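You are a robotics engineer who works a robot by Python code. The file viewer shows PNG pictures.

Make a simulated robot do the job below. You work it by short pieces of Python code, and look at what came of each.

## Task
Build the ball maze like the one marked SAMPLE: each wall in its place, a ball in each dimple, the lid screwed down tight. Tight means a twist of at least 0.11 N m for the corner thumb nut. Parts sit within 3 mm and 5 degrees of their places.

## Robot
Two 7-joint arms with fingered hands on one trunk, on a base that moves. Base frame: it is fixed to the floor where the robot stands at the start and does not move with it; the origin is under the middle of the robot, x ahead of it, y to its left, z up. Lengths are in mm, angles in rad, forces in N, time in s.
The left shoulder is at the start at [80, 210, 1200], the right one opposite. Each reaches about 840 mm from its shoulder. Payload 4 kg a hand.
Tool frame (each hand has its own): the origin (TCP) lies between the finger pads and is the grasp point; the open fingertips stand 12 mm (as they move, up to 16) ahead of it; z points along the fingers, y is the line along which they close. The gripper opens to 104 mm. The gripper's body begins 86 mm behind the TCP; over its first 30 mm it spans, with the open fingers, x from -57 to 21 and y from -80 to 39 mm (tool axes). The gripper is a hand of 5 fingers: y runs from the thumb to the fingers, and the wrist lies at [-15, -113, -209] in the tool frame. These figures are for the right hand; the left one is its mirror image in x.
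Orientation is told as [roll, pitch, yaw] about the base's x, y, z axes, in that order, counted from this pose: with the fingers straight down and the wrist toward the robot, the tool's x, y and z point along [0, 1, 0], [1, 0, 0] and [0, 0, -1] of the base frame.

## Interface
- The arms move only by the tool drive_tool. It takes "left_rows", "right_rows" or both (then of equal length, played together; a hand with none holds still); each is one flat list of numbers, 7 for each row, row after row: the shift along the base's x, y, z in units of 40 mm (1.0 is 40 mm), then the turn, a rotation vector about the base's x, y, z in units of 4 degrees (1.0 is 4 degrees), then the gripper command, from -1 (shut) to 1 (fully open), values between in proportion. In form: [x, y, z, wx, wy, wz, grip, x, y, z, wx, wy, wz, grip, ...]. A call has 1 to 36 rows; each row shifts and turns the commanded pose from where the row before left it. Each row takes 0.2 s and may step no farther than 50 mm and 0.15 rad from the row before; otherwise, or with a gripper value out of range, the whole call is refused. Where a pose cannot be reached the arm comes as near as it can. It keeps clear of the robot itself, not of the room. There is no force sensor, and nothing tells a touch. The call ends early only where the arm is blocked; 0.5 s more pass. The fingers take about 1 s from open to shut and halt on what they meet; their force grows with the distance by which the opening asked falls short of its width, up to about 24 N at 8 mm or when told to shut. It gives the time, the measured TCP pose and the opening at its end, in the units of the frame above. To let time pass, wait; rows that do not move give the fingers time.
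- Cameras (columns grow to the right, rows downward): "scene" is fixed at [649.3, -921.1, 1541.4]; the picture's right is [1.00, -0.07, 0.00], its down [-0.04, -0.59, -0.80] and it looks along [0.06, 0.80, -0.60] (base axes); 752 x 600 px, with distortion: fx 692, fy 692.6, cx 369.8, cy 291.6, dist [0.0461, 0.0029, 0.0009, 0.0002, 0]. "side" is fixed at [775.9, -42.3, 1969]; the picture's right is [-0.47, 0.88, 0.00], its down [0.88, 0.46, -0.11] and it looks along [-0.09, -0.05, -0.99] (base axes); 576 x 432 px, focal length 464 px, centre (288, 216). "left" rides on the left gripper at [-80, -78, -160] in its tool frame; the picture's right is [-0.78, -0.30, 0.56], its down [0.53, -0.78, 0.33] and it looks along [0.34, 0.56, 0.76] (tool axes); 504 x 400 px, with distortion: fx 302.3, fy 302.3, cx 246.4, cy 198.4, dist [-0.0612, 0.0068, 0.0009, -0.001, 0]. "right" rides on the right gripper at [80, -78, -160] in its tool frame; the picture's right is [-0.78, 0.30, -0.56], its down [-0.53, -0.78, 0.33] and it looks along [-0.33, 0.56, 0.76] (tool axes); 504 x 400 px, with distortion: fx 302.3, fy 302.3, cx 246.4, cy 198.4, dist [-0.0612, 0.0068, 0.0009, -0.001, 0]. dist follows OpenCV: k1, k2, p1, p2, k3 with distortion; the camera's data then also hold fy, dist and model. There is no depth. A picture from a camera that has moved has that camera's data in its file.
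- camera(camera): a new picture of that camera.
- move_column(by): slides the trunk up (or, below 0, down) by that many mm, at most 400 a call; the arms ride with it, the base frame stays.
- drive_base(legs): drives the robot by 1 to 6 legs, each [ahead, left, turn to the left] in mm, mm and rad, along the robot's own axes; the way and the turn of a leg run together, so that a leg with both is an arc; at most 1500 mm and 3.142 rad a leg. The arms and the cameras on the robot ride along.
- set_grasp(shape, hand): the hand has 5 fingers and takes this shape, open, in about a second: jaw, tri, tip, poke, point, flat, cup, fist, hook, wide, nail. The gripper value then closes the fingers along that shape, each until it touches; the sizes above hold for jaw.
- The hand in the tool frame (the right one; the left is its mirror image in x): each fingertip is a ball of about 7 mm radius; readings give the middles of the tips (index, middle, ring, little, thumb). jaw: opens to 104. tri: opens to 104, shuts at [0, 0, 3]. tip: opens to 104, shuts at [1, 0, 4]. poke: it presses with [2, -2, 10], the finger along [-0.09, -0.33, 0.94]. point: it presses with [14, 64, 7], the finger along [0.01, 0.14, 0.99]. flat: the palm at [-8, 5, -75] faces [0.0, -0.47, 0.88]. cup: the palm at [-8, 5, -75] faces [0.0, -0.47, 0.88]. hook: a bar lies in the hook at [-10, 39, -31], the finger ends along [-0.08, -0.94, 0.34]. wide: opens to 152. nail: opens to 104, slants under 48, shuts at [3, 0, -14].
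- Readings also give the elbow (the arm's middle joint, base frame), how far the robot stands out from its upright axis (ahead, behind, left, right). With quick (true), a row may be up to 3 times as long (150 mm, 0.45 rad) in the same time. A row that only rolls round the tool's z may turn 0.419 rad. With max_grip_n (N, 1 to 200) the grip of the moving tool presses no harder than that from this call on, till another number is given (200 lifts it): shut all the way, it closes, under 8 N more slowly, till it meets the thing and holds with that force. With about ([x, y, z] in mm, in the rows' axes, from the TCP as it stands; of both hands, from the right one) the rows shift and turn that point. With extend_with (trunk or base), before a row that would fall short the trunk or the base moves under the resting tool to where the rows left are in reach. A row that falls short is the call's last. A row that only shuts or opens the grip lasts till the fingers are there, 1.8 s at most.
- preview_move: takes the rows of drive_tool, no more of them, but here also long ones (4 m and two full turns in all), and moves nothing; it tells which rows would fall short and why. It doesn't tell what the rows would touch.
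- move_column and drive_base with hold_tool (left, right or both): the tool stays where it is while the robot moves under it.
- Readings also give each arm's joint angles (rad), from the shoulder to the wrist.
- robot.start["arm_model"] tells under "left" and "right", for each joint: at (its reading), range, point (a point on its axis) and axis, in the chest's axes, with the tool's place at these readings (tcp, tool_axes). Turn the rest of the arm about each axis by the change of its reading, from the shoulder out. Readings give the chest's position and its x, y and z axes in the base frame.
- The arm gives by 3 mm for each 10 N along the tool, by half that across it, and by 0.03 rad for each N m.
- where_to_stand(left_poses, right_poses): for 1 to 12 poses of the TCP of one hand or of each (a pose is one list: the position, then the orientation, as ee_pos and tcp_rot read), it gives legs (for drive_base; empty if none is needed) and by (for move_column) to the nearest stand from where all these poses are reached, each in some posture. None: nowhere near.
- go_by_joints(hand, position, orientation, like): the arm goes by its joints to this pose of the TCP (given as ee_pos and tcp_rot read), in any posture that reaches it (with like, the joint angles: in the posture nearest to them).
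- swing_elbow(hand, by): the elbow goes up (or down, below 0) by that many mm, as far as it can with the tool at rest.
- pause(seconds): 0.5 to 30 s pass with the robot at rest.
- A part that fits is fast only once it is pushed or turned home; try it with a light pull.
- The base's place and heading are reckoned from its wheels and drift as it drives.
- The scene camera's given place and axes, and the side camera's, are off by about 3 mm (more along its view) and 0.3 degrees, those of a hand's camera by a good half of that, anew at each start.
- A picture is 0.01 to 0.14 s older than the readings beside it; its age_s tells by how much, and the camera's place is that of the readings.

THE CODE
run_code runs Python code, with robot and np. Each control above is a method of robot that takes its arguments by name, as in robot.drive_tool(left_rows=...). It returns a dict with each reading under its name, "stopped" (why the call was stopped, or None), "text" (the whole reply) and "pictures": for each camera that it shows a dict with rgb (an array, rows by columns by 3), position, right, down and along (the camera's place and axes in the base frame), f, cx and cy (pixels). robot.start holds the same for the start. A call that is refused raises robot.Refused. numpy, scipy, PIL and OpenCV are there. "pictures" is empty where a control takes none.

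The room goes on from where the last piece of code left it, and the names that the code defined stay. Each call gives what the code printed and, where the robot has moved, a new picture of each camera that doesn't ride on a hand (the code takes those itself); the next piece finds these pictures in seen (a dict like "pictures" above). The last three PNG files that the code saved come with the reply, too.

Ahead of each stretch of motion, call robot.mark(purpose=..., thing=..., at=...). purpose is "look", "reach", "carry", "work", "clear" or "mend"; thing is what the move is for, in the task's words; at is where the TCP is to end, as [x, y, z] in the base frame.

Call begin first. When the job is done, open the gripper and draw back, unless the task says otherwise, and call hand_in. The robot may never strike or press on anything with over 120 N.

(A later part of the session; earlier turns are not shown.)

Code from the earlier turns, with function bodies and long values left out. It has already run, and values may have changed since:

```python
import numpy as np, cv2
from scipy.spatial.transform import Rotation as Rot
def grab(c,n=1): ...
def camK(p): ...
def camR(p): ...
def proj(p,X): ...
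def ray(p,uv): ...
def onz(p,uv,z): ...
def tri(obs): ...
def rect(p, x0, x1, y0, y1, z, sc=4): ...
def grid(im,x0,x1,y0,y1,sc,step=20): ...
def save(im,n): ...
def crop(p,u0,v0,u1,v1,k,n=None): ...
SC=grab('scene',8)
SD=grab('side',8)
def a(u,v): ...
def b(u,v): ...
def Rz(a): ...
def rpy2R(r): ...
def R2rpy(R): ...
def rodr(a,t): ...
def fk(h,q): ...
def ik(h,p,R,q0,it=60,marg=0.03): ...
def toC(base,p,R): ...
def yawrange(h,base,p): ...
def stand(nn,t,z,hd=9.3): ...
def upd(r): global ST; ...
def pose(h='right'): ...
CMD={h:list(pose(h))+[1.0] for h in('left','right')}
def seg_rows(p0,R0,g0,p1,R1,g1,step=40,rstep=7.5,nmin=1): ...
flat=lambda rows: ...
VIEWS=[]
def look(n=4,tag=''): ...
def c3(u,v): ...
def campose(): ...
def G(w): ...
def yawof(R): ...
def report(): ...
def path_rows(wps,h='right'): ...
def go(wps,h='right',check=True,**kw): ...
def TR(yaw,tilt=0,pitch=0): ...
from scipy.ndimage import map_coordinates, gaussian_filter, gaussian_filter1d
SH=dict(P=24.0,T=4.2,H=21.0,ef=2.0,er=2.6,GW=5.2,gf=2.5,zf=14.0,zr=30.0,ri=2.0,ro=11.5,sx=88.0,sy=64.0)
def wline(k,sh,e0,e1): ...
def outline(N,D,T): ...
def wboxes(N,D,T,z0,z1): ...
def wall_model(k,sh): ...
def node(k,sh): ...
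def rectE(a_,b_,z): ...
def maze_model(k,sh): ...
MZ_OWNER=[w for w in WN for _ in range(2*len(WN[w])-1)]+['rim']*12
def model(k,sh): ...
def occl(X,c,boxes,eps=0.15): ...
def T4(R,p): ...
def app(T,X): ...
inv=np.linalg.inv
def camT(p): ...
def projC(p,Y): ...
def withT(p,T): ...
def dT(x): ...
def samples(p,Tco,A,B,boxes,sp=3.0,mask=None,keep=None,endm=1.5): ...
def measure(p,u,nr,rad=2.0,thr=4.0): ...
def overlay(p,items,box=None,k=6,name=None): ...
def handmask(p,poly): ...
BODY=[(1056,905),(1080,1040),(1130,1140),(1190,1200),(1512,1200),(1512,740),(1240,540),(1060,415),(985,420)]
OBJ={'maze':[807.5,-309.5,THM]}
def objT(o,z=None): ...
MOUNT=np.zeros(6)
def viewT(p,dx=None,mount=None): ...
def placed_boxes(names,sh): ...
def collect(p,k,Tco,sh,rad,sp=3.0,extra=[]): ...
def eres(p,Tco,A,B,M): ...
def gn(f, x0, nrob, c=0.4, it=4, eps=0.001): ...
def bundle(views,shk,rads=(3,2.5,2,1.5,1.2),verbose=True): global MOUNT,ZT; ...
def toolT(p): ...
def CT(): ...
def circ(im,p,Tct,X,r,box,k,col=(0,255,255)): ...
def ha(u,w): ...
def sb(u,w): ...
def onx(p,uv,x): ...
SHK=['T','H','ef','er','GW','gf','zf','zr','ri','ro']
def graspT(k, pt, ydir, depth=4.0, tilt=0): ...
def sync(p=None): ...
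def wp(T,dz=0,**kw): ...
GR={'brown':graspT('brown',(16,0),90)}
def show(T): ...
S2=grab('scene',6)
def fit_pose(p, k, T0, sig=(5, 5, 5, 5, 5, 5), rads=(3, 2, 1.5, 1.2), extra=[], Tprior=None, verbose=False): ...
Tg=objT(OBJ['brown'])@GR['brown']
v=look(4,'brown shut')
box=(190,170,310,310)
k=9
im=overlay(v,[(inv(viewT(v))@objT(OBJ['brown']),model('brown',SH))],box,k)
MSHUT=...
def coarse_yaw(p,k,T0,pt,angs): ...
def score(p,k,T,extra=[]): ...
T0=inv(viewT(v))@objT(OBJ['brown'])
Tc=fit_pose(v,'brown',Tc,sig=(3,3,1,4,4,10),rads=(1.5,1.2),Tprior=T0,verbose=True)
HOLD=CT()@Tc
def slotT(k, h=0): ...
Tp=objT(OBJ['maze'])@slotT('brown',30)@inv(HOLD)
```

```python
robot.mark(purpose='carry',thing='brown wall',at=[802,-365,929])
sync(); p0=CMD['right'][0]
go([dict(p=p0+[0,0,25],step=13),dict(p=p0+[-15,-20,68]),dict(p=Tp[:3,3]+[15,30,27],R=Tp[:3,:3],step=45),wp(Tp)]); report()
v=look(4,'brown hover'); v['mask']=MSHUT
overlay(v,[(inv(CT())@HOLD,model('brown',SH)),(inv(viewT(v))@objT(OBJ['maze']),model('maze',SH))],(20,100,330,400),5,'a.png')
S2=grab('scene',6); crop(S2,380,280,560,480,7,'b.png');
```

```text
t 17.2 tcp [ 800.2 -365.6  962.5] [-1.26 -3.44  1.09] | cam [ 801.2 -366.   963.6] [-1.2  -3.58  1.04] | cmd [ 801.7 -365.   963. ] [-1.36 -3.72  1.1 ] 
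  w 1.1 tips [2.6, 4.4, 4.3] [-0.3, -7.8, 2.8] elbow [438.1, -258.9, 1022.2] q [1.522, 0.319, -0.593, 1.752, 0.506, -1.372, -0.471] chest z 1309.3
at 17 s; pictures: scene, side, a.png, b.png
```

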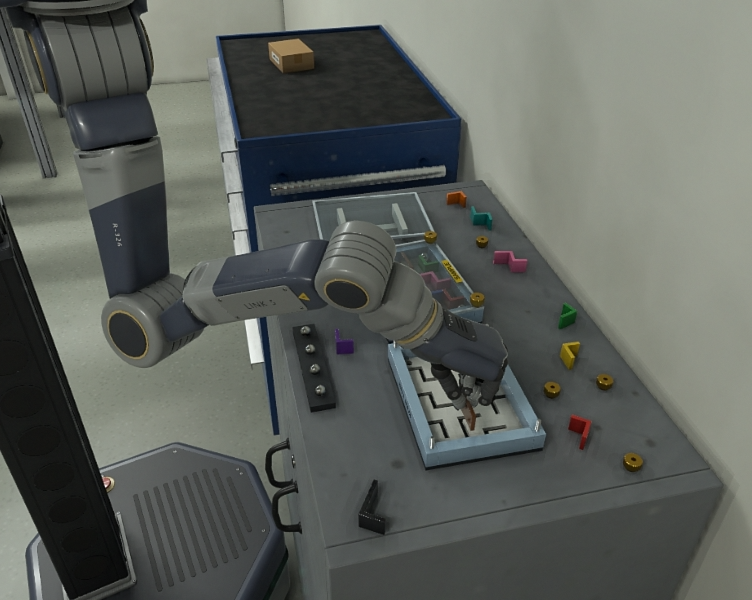

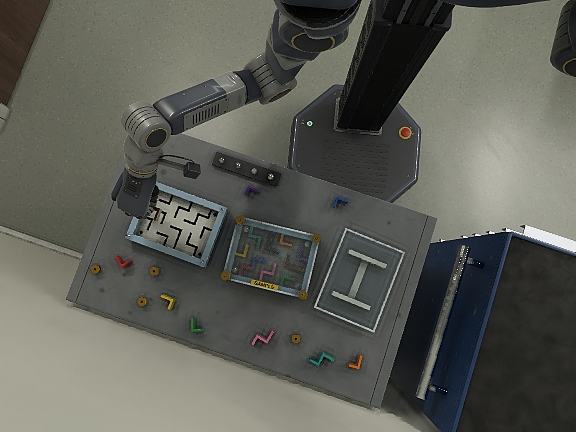

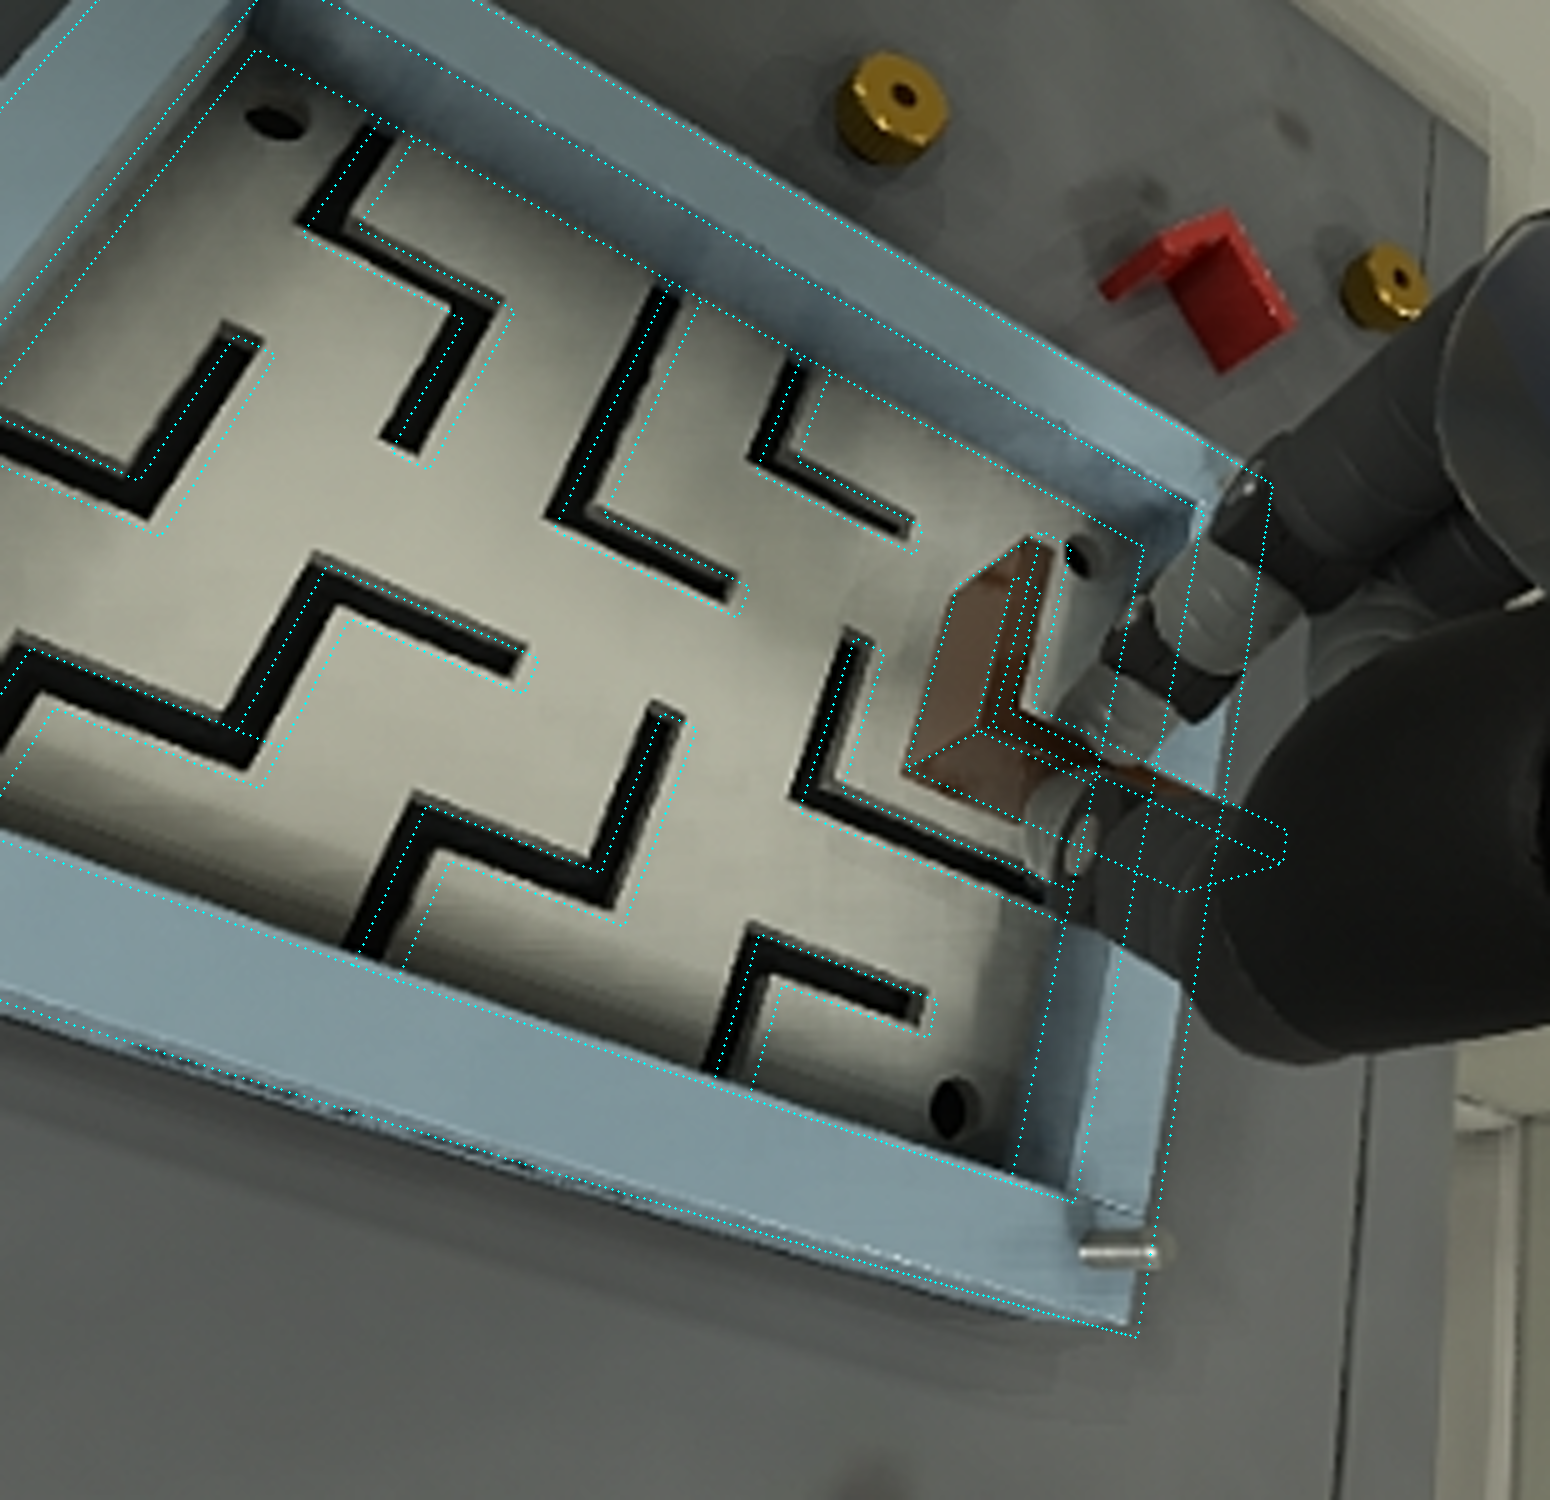

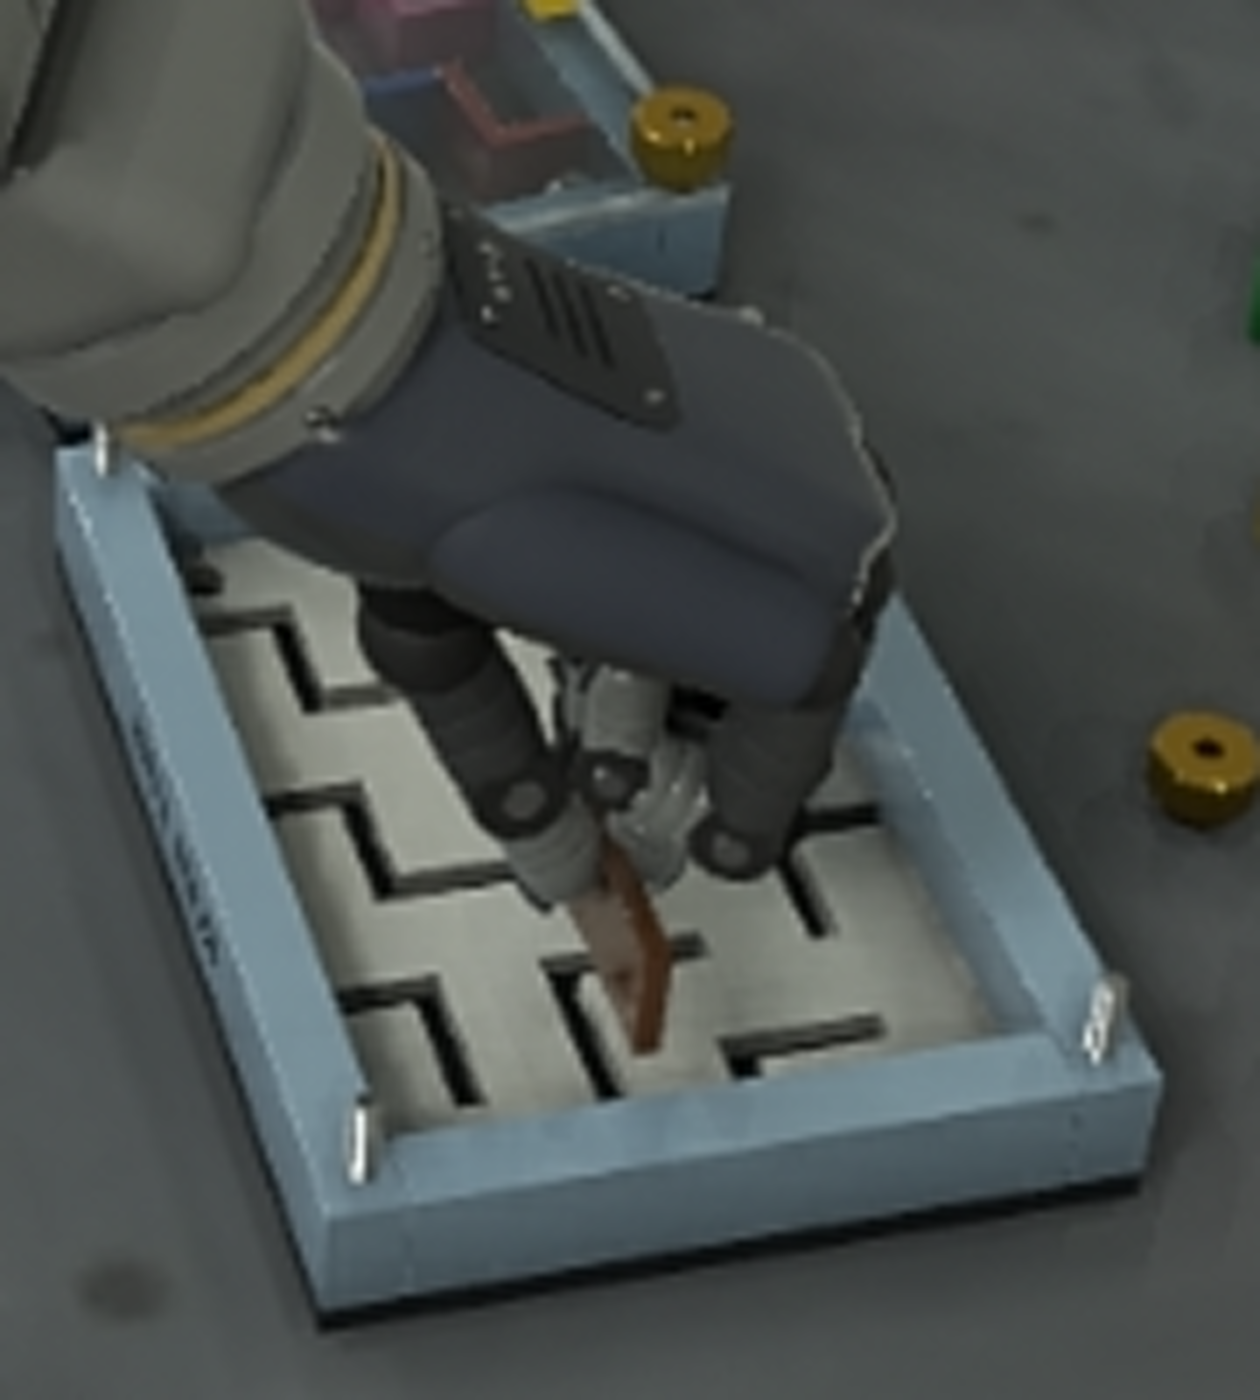

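```python
def gradimg(p):
    if 'gm' not in p:
        f=p['rgb'].astype(float); p['gx']=gaussian_filter(f,(1,1,0),order=(0,1,0)); p['gy']=gaussian_filter(f,(1,1,0),order=(1,0,0)); p['gm']=1
    return p['gx'],p['gy']
def coarse_shift(p,k,T0,R=7,keep=None):
    A,B,bx=model(k,SH)
    if k=='maze':
        pl=p.get('placed',[]); keep=[o not in pl for o in MZ_OWNER]; bx=bx+placed_boxes(pl,SH)
    I,t,u,nr=samples(p,T0,A,B,bx,2.5,p.get('mask'),keep); gx,gy=gradimg(p); h,w=gx.shape[:2]; best=(-1,)
    for du in range(-R,R+1):
        for dv in range(-R,R+1):
            x=np.clip(np.round(u[:,0]+du).astype(int),0,w-1);y=np.clip(np.round(u[:,1]+dv).astype(int),0,h-1)
            s=np.sqrt(np.linalg.norm(gx[y,x]*nr[:,:1]+gy[y,x]*nr[:,1:],axis=1)).mean()
            if s>best[0]: best=(s,du,dv)
    X=A[I]+(B[I]-A[I])*t[:,None]; X=X.mean(0)
    J=np.array([projC(p,app(T0,X+e))-projC(p,app(T0,X)) for e in np.eye(3)[:2]]).T
    d=np.linalg.solve(J,best[1:]); return T0@T4(np.eye(3),[d[0],d[1],0])
def hullmask(p,Tco,boxes,dil=5):
    m=np.zeros(p['rgb'].shape[:2],np.uint8)
    for lo,hi in boxes:
        C=np.array([[x,y,z] for x in(lo[0],hi[0]) for y in(lo[1],hi[1]) for z in(lo[2],hi[2])])
        cv2.fillConvexPoly(m,cv2.convexHull(projC(p,app(Tco,C)).round().astype(np.int32)),1)
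    return cv2.dilate(m,np.ones((dil,dil),np.uint8))>0
CAPS=[((0,-8,3),(0,-21,-20),8),((0,-21,-20),(0,-33,-52),10.5),((0,-33,-52),(0,-45,-85),16),((1,6,3.5),(3,14,-13),8),((3,14,-13),(7,24,-38),9.5),((7,24,-38),(14,28,-85),10),
((-8,30,-75),(-12,32,-26),10),((-12,32,-26),(-10,4,-30),9.5),((-10,4,-30),(-9.6,-3.7,-47),8.5),((-27,28,-75),(-29,25,-33),10),((-29,25,-33),(-26,0,-38),9.5),((-26,0,-38),(-24,-7,-55),8.5),((-46,22,-75),(-44,13,-42),10),((-44,13,-42),(-39,-5,-47),9.5),((-39,-5,-47),(-36,-8,-62),8.5),
((-40,18,-85),(-35,-45,-115),20),((5,22,-88),(3,-45,-115),20),((-17,22,-88),(-15,-45,-115),22),((-15,-55,-130),(-15,-113,-209),46),((80,-78,-160),(88,-90,-178),22),((-15,-100,-190),(85,-85,-170),10)]
def capmask(p,Tct,caps=None,grow=.5):
    m=np.zeros(p['rgb'].shape[:2],np.uint8)
    for a_,b_,r in (CAPS if caps is None else caps):
        for s in np.linspace(0,1,12):
            Y=app(Tct,np.array(a_)*(1-s)+np.array(b_)*s); u=projC(p,Y); cv2.circle(m,tuple((u*8).round().astype(int)),int((r+grow)*p['f']/Y[2]*8+8),1,-1,8,3)
    return m>0
def set_view_from(p,Tco,Tworld):   # put the view's correction so that object pose matches
    Tv=Tworld@inv(Tco); D=inv(camT(p))@Tv@(np.eye(4) if p.get('fixed') else inv(dT(MOUNT)))
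    p['dx']=np.r_[D[:3,3],Rot.from_matrix(D[:3,:3]).as_rotvec(degrees=True)]
v['mask']=MSHUT|hullmask(v,inv(CT())@HOLD,model('brown',SH)[2],9)
Tm=coarse_shift(v,'maze',inv(viewT(v))@objT(OBJ['maze'])); Tm=fit_pose(v,'maze',Tm,verbose=True)
set_view_from(v,Tm,objT(OBJ['maze'])); v['objs']=['maze','red','yellow']; print(v['dx'].round(2))
BV=[SC,SD,VIEWS[0],VIEWS[2],VIEWS[3],v]
bundle(BV,SHK,rads=(2,1.5,1.2,1.2))
overlay(v,[(inv(viewT(v))@objT(OBJ['maze']),model('maze',SH))],(60,150,280,350),7,'a.png');
```

```text
fit maze n 1463 mad 0.14 sd [0.02 0.04 0.07 0.05 0.06 0.02]
[ 1.6   2.2   0.56  0.07 -0.05 -0.  ]
n 3196 mad 0.114
{'T': (np.float64(4.78), np.float64(0.05)), 'H': (np.float64(21.71), np.float64(0.16)), 'ef': (np.float64(2.17), np.float64(0.15)), 'er': (np.float64(3.23), np.float64(0.23)), 'GW': (np.float64(5.65), np.float64(0.04)), 'gf': (np.float64(2.84), np.float64(0.14)), 'zf': (np.float64(11.72), np.float64(0.25)), 'zr': (np.float64(29.46), np.float64(0.25)), 'ri': (np.float64(2.41), np.float64(0.05)), 'ro': (np.float64(11.5), np.float64(0.06))} ZT 900.64 1.76
mount [-1.1   0.81 -0.96  0.07 -0.08 -0.1 ] [1.39 1.25 1.46 0.1  0.09 0.11]
maze [ 806.55 -310.8   -82.66]; red [ 948.89 -374.22 -120.44]; blue [ 586.84  -13.11 -263.02]; yellow [ 962.64 -236.65 -172.99]; teal [ 936.13  115.22 -181.15]; black [ 669.94 -480.03  -24.79]; orange [ 901.84  196.53 -168.1 ]; purple [ 656.73 -204.6    -0.71]; brown [ 930.73  -65.53 -105.65]; green [ 999.58 -165.57 -152.66]; pink [ 944.18  -31.43 -273.36]; 
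None [-4.07 -0.39 -3.   -0.28  0.18  0.28]
None [ 1.05  0.28 -0.31  0.04  0.01  0.29]
start [-0.33  0.    0.23  0.01 -0.06 -0.01]
brown pre [-1.09 -0.28  0.36  0.   -0.02 -0.02]
brown at [ 0.21 -0.93 -1.08  0.02  0.04 -0.01]
brown hover [ 0.99  1.37  0.29 -0.01  0.02  0.  ]
at 17 s; pictures: a.png
```

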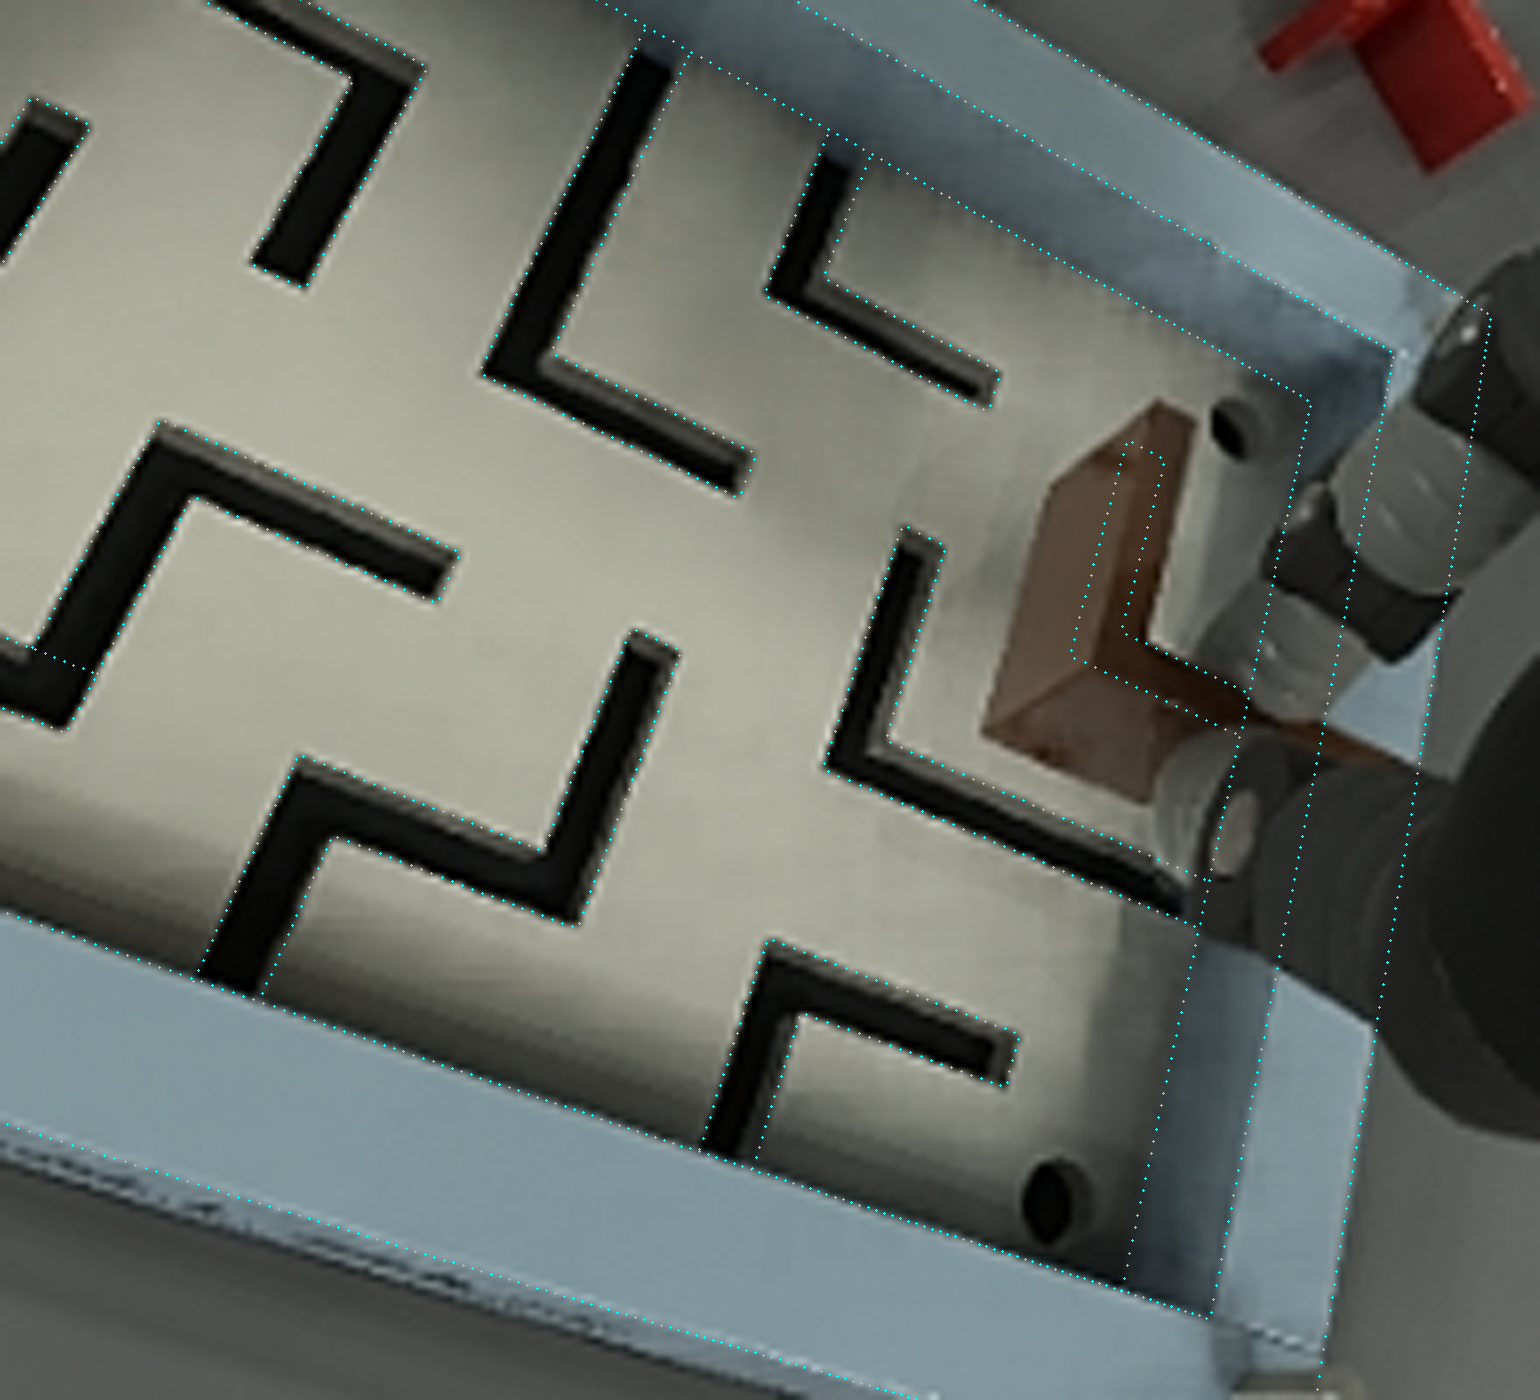

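```python
PLACED=[]
def vec(D): return np.r_[D[:3,3],Rot.from_matrix(D[:3,:3]).as_rotvec(degrees=True)]
def fit_multi(obs,k,T0,sig,rads=(2.5,2,1.5,1.2),Tprior=None,verbose=True):
    # obs: list of (picture, frame->camera, weight, occluder boxes in frame); T0: object->frame
    T=T0.copy(); Tp=T0 if Tprior is None else Tprior; A,B,_=model(k,SH)
    for rad in rads:
        Ms=[]
        for p,Tcf,w,ob in obs:
            M=collect(p,k,Tcf@T,SH,rad*(.8 if p.get('fixed') else 1),sp=2.0 if not p.get('fixed') else 1.5)
            if M is None: continue
            if ob:
                X=app(T,A[M[0]]+(B[M[0]]-A[M[0]])*M[1][:,None]); ok=~occl(X,inv(Tcf)[:3,3],ob); M=tuple(z[ok] for z in M)
            if len(M[0]): Ms.append((p,Tcf,w,M))
        def f(x):
            Tx=T@dT(x)
            return np.concatenate([eres(p,Tcf@Tx,A,B,M) for p,Tcf,w,M in Ms]),np.concatenate([M[4]*w for p,Tcf,w,M in Ms]),vec(inv(Tp)@Tx)/np.array(sig)
        x,sd,r=gn(f,np.zeros(6),0,c=rad/4,it=3); T=T@dT(x)
    if verbose: print(' fit',k,'n',[len(m[3][0]) for m in Ms],'mad',np.median(np.abs(r)).round(2),'sd',sd.round(2))
    return T
def reg_maze(v,held=None,HOLD=None,base=None):
    base=MSHUT if base is None else base
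    v['placed']=list(PLACED); v['mask']=base|(hullmask(v,inv(CT())@HOLD,model(held,SH)[2],9) if held else False)
    v['dx']=np.zeros(6); T0=inv(viewT(v))@objT(OBJ['maze'])
    Tm=fit_pose(v,'maze',coarse_shift(v,'maze',T0),sig=(5,5,3,.3,.3,1),Tprior=T0,verbose=True)
    set_view_from(v,Tm,objT(OBJ['maze'])); v['objs']=['maze']; v['Tm']=Tm; return Tm
def held_in_maze(v,k,HOLD,sig=(1.5,1.5,1.5,3,3,4),pics=True,usefixed=True):
    Tm=reg_maze(v,k,HOLD); Tt=inv(Tm)@inv(CT())   # tool->maze
    vv=dict(v); vv['mask']=MSHUT; ob=model('maze',SH)[2]+placed_boxes(PLACED,SH)
    obs=[(vv,Tm,1.0,ob)]
    W1=fit_multi(obs,k,Tt@HOLD,sig)
    for nm,F in(('scene',SC),('side',SD)):
        s=grab(nm,6); s.update(fixed=True,dx=F['dx']); Tcf=inv(viewT(s))@objT(OBJ['maze']); s['mask']=capmask(s,Tcf@Tt); obs.append((s,Tcf,.6 if nm=='scene' else .3,ob))
    W2=fit_multi(obs,k,W1,sig,Tprior=Tt@HOLD) if usefixed else W1
    S=slotT(k); print(' hand only',vec(inv(S)@W1).round(2),'\n all cams ',vec(inv(S)@W2).round(2),'| view dx',v['dx'].round(2))
    if pics:
        ims=[]
        for (p,Tcf,_,_),hw,kk in zip(obs,(52,26,17),(6,12,18)):
            c=projC(p,app(Tcf@W2,np.mean(model(k,SH)[0],0))).round().astype(int)
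            im=overlay(p,[(Tcf@W2,model(k,SH))],(c[0]-hw,c[1]-hw,c[0]+hw,c[1]+hw),kk); ims.append(cv2.resize(im,(624,624)))
        save(np.hstack(ims),'a.png')
    v['obs']=obs
    return W2,Tt
W,Tt=held_in_maze(v,'brown',HOLD)
print('hold change',vec(inv(HOLD)@inv(Tt)@W).round(2))
```

```text
fit maze n 1465 mad 0.09 sd [0.02 0.04 0.06 0.05 0.05 0.02]
 fit brown n [98] mad 0.11 sd [0.36 0.47 0.9  0.52 0.39 0.36]
 fit brown n [98, 35, 21] mad 0.11 sd [0.17 0.23 0.39 0.47 0.33 0.29]
 hand only [ 3.17 -2.48 28.81 -1.53 -2.66 -0.48] 
 all cams  [ 3.18 -2.49 28.83 -1.43 -2.69 -0.36] | view dx [ 1.21  1.58  0.39  0.03 -0.04  0.04]
hold change [-0.12 -0.95 -1.48 -1.32 -2.91 -0.38]
at 17 s; pictures: a.png
```

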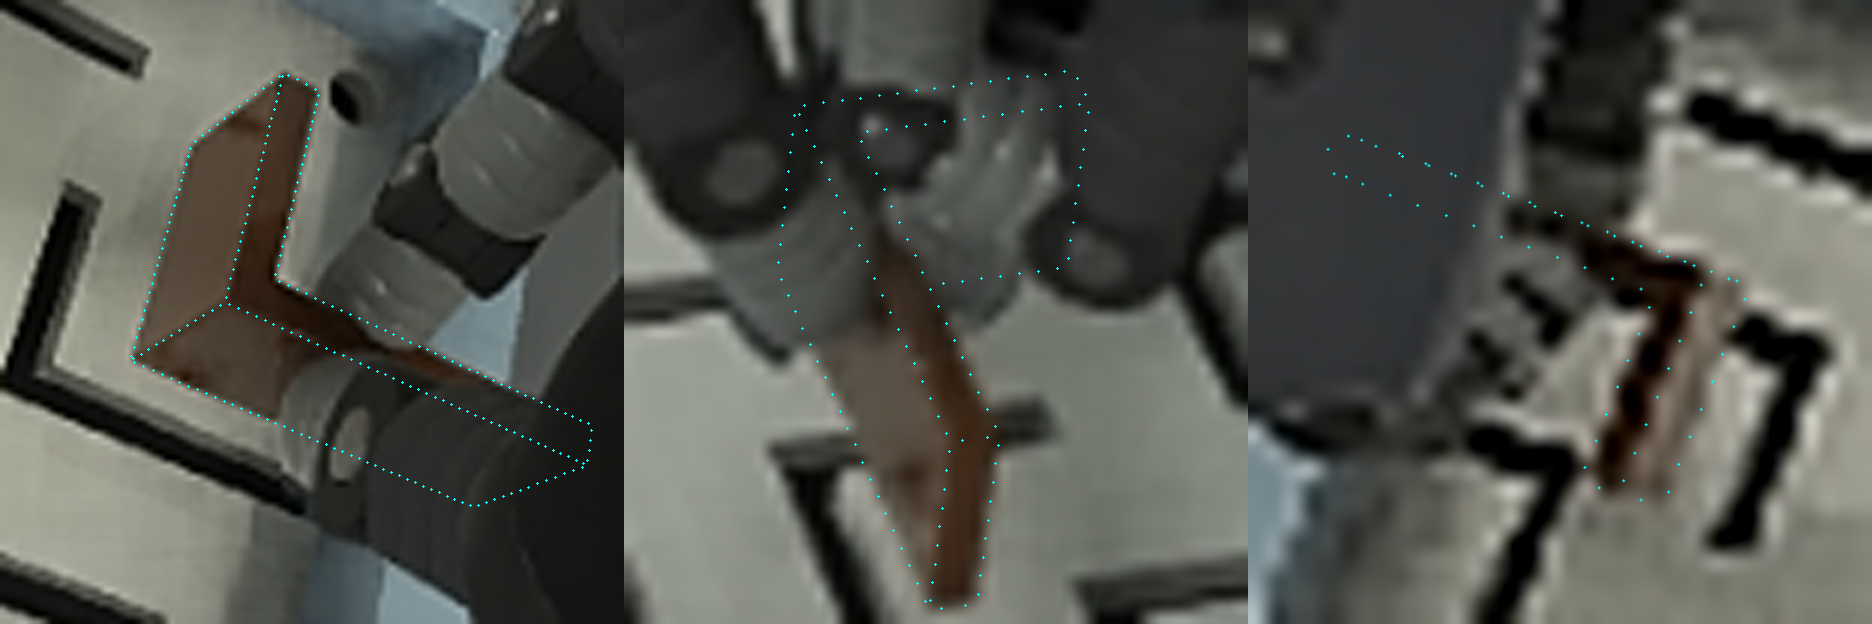

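```python
def tr(x=0,y=0,z=0): return T4(np.eye(3),[x,y,z])
def setcmd(T): CMD['right'][0]=T[:3,3].copy(); CMD['right'][1]=T[:3,:3].copy()
def wall_wps(k,W,Tt,targets):
    M=objT(OBJ['maze']); setcmd(M@Tt)
    return [wp(M@tr(*t[:3])@slotT(k)@inv(W)@Tt,step=t[3]) for t in targets]
HOLD=inv(Tt)@W
go(wall_wps('brown',W,Tt,[(-1.5,0,21,12),(-1.0,0,3,10)])); report()
v=look(4,'brown low'); W,Tt=held_in_maze(v,'brown',HOLD)
print('hold change',vec(inv(HOLD)@inv(Tt)@W).round(2))
```

```text
t 18.0 tcp [ 802.3 -362.2  937.1] [ 1.66 -4.64  1.32] | cam [ 802.2 -363.7  937.9] [ 1.64 -4.61  1.21] | cmd [ 802.3 -364.4  936.8] [ 1.69 -4.72  1.19] 
  w 1.1 tips [2.6, 4.4, 4.3] [-0.3, -7.8, 2.8] elbow [432.9, -248.8, 1018.6] q [1.531, 0.274, -0.576, 1.684, 0.557, -1.3, -0.536] chest z 1309.3
 fit maze n 1474 mad 0.09 sd [0.02 0.04 0.05 0.04 0.05 0.02]
 fit brown n [101] mad 0.12 sd [0.4  0.51 0.94 0.5  0.42 0.37]
 fit brown n [101, 24, 22] mad 0.19 sd [0.25 0.32 0.58 0.49 0.38 0.34]
 hand only [-2.05  0.68  3.57 -0.98  1.37 -0.35] 
 all cams  [-2.08  0.62  3.75 -0.78  1.31 -0.07] | view dx [ 0.46 -0.33  0.25  0.06 -0.09  0.02]
hold change [-0.29  0.1  -0.45 -0.68  1.26 -0.14]
at 18 s; pictures: scene, side, a.png
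```

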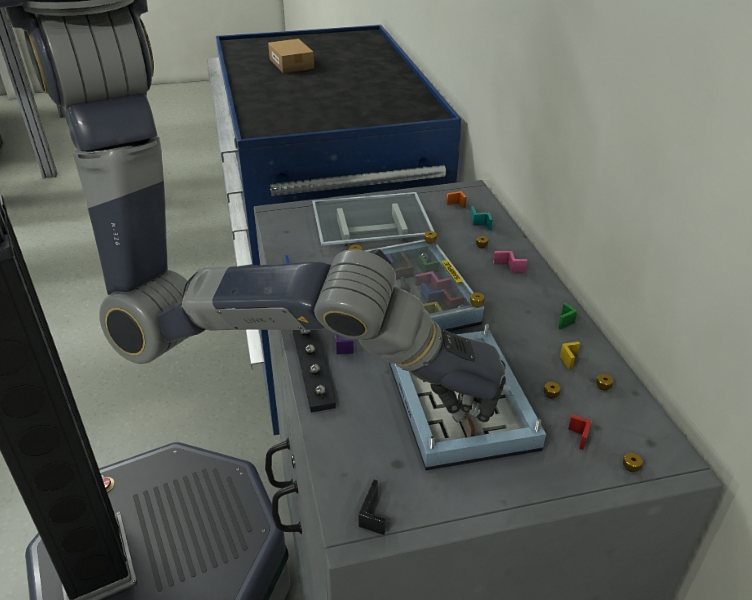

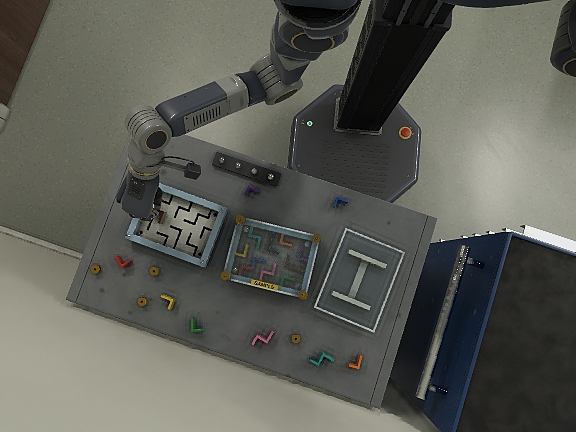

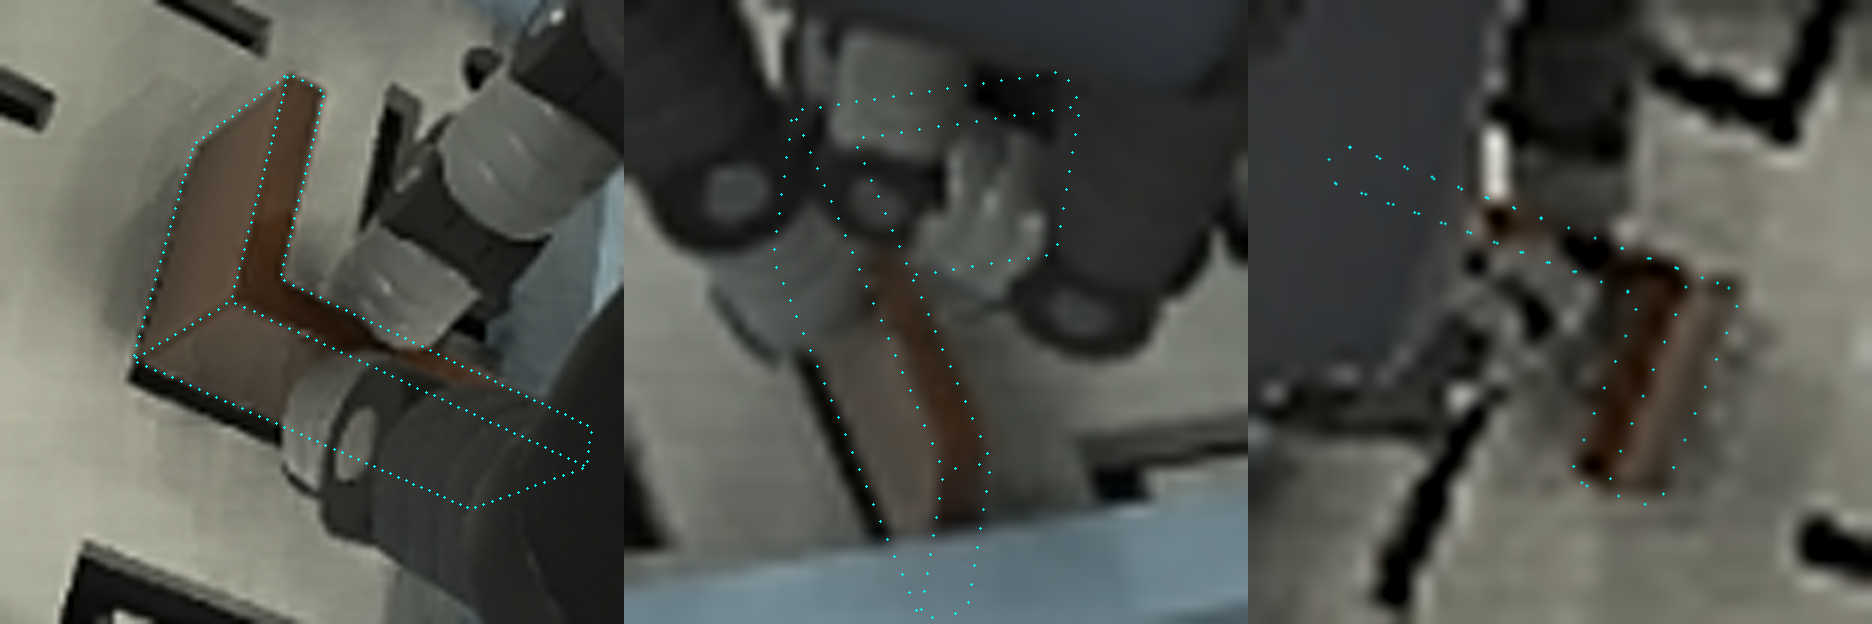

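```python
HOLD=inv(Tt)@W
Wm=W@dT(np.array([0,0,0,.3,-.5,0]))
go(wall_wps('brown',Wm,Tt,[(0,0,1.0,10)])); report()
v=look(4,'brown low2'); W,Tt=held_in_maze(v,'brown',HOLD)
print('hold change',vec(inv(HOLD)@inv(Tt)@W).round(2))
```

```text
t 18.6 tcp [ 802.1 -364.9  933.7] [ 0.8  -5.21  1.32] | cam [ 802.2 -366.2  934. ] [ 0.78 -5.29  1.39] | cmd [ 802.2 -365.4  935.5] [ 0.98 -5.18  1.4 ] 
  w 1.1 tips [2.6, 4.4, 4.3] [-0.3, -7.8, 2.8] elbow [432.1, -243.9, 1016.1] q [1.538, 0.26, -0.576, 1.688, 0.548, -1.279, -0.559] chest z 1309.3
 fit maze n 1508 mad 0.1 sd [0.02 0.04 0.05 0.04 0.04 0.02]
 fit brown n [100] mad 0.14 sd [0.41 0.53 0.92 0.49 0.41 0.38]
 fit brown n [98, 20, 21] mad 0.15 sd [0.32 0.41 0.72 0.48 0.39 0.34]
 hand only [-0.66 -0.42  0.05 -2.18  1.52 -0.53] 
 all cams  [-0.52 -0.35 -0.14 -2.33  1.46 -0.3 ] | view dx [ 0.41 -1.22 -0.23 -0.1  -0.26  0.11]
hold change [-0.26 -0.62  0.04 -1.96  0.9  -0.24]
at 19 s; pictures: scene, side, a.png
```

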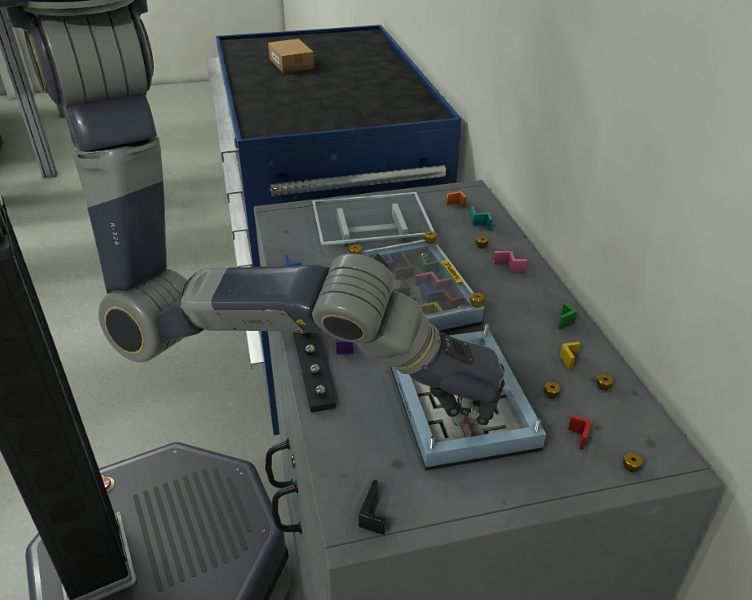

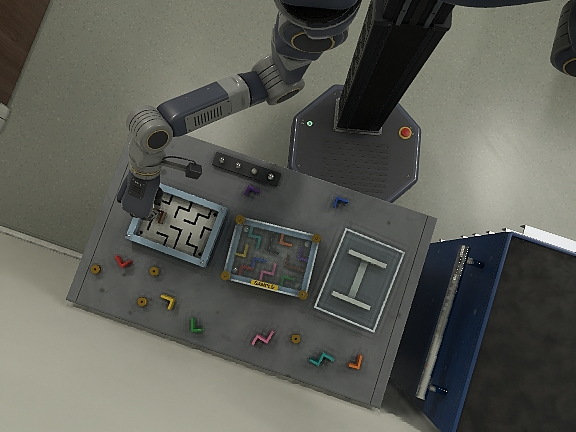

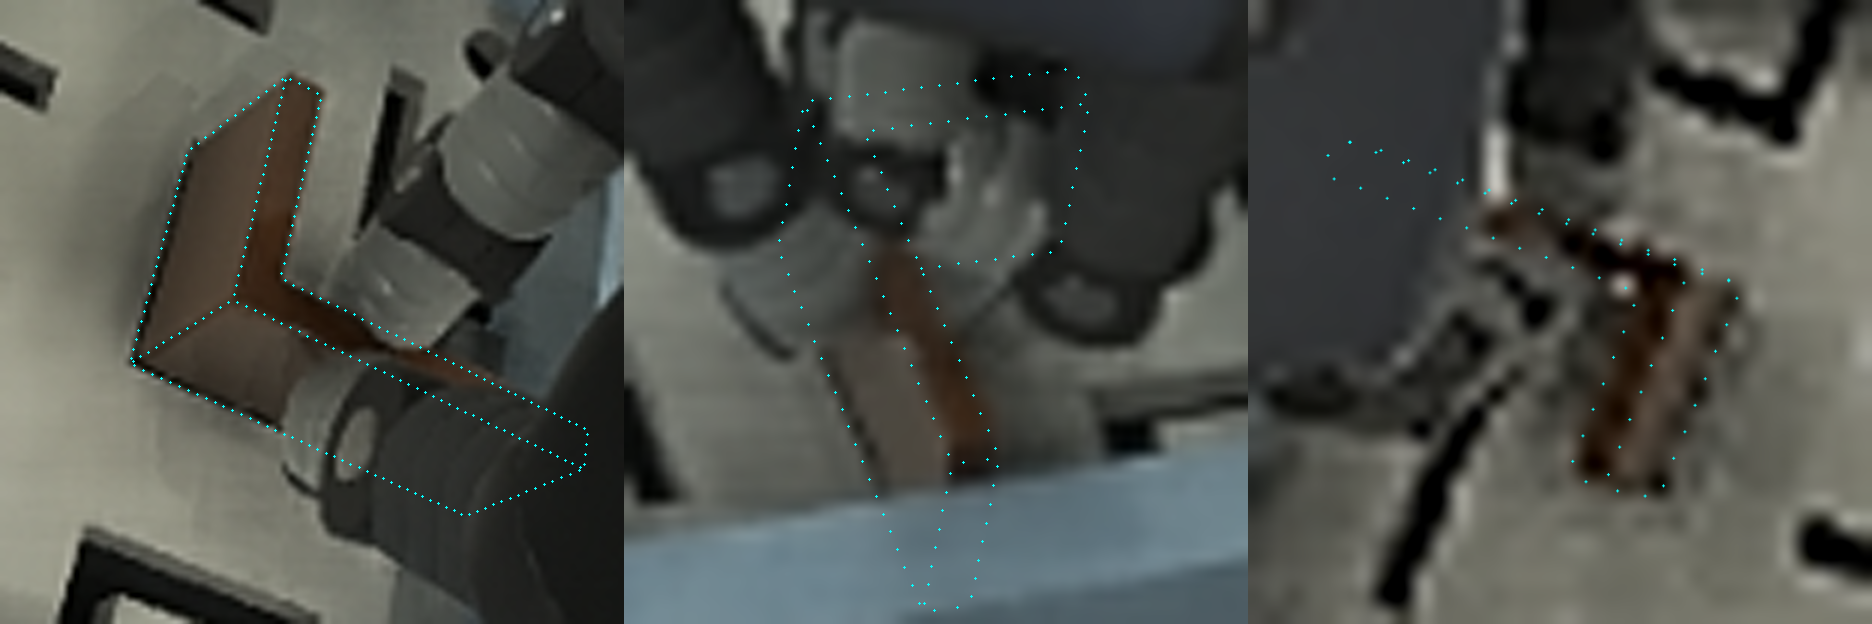

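```python
def toolM(v): return inv(v['Tm'])@inv(CT())
vh=VIEWS[-3]
Wh=fit_multi(vh['obs'],'brown',toolM(vh)@HOLD,(3,3,3,4,4,4)); HOLDh=inv(toolM(vh))@Wh
for q in VIEWS[-3:]: print(q['tag'],vec(inv(slotT('brown'))@toolM(q)@HOLDh).round(2))
ims=[overlay(q,[(inv(CT())@HOLDh,model('brown',SH))],(192,198,272,278),8) for q in VIEWS[-3:]]
save(np.vstack([np.hstack(ims),np.hstack([crop(q,192,198,272,278,8) for q in VIEWS[-3:]])]),'a.png')
```

```text
fit brown n [98, 35, 21] mad 0.12 sd [0.17 0.23 0.39 0.47 0.33 0.29]
brown hover [ 3.23 -2.44 28.7  -1.59 -2.71 -0.46]
brown low [-1.75  0.58  4.08 -0.26  0.04 -0.02]
brown low2 [ 0.08  0.23  0.14  0.15 -0.72 -0.01]
at 19 s; pictures: a.png
```

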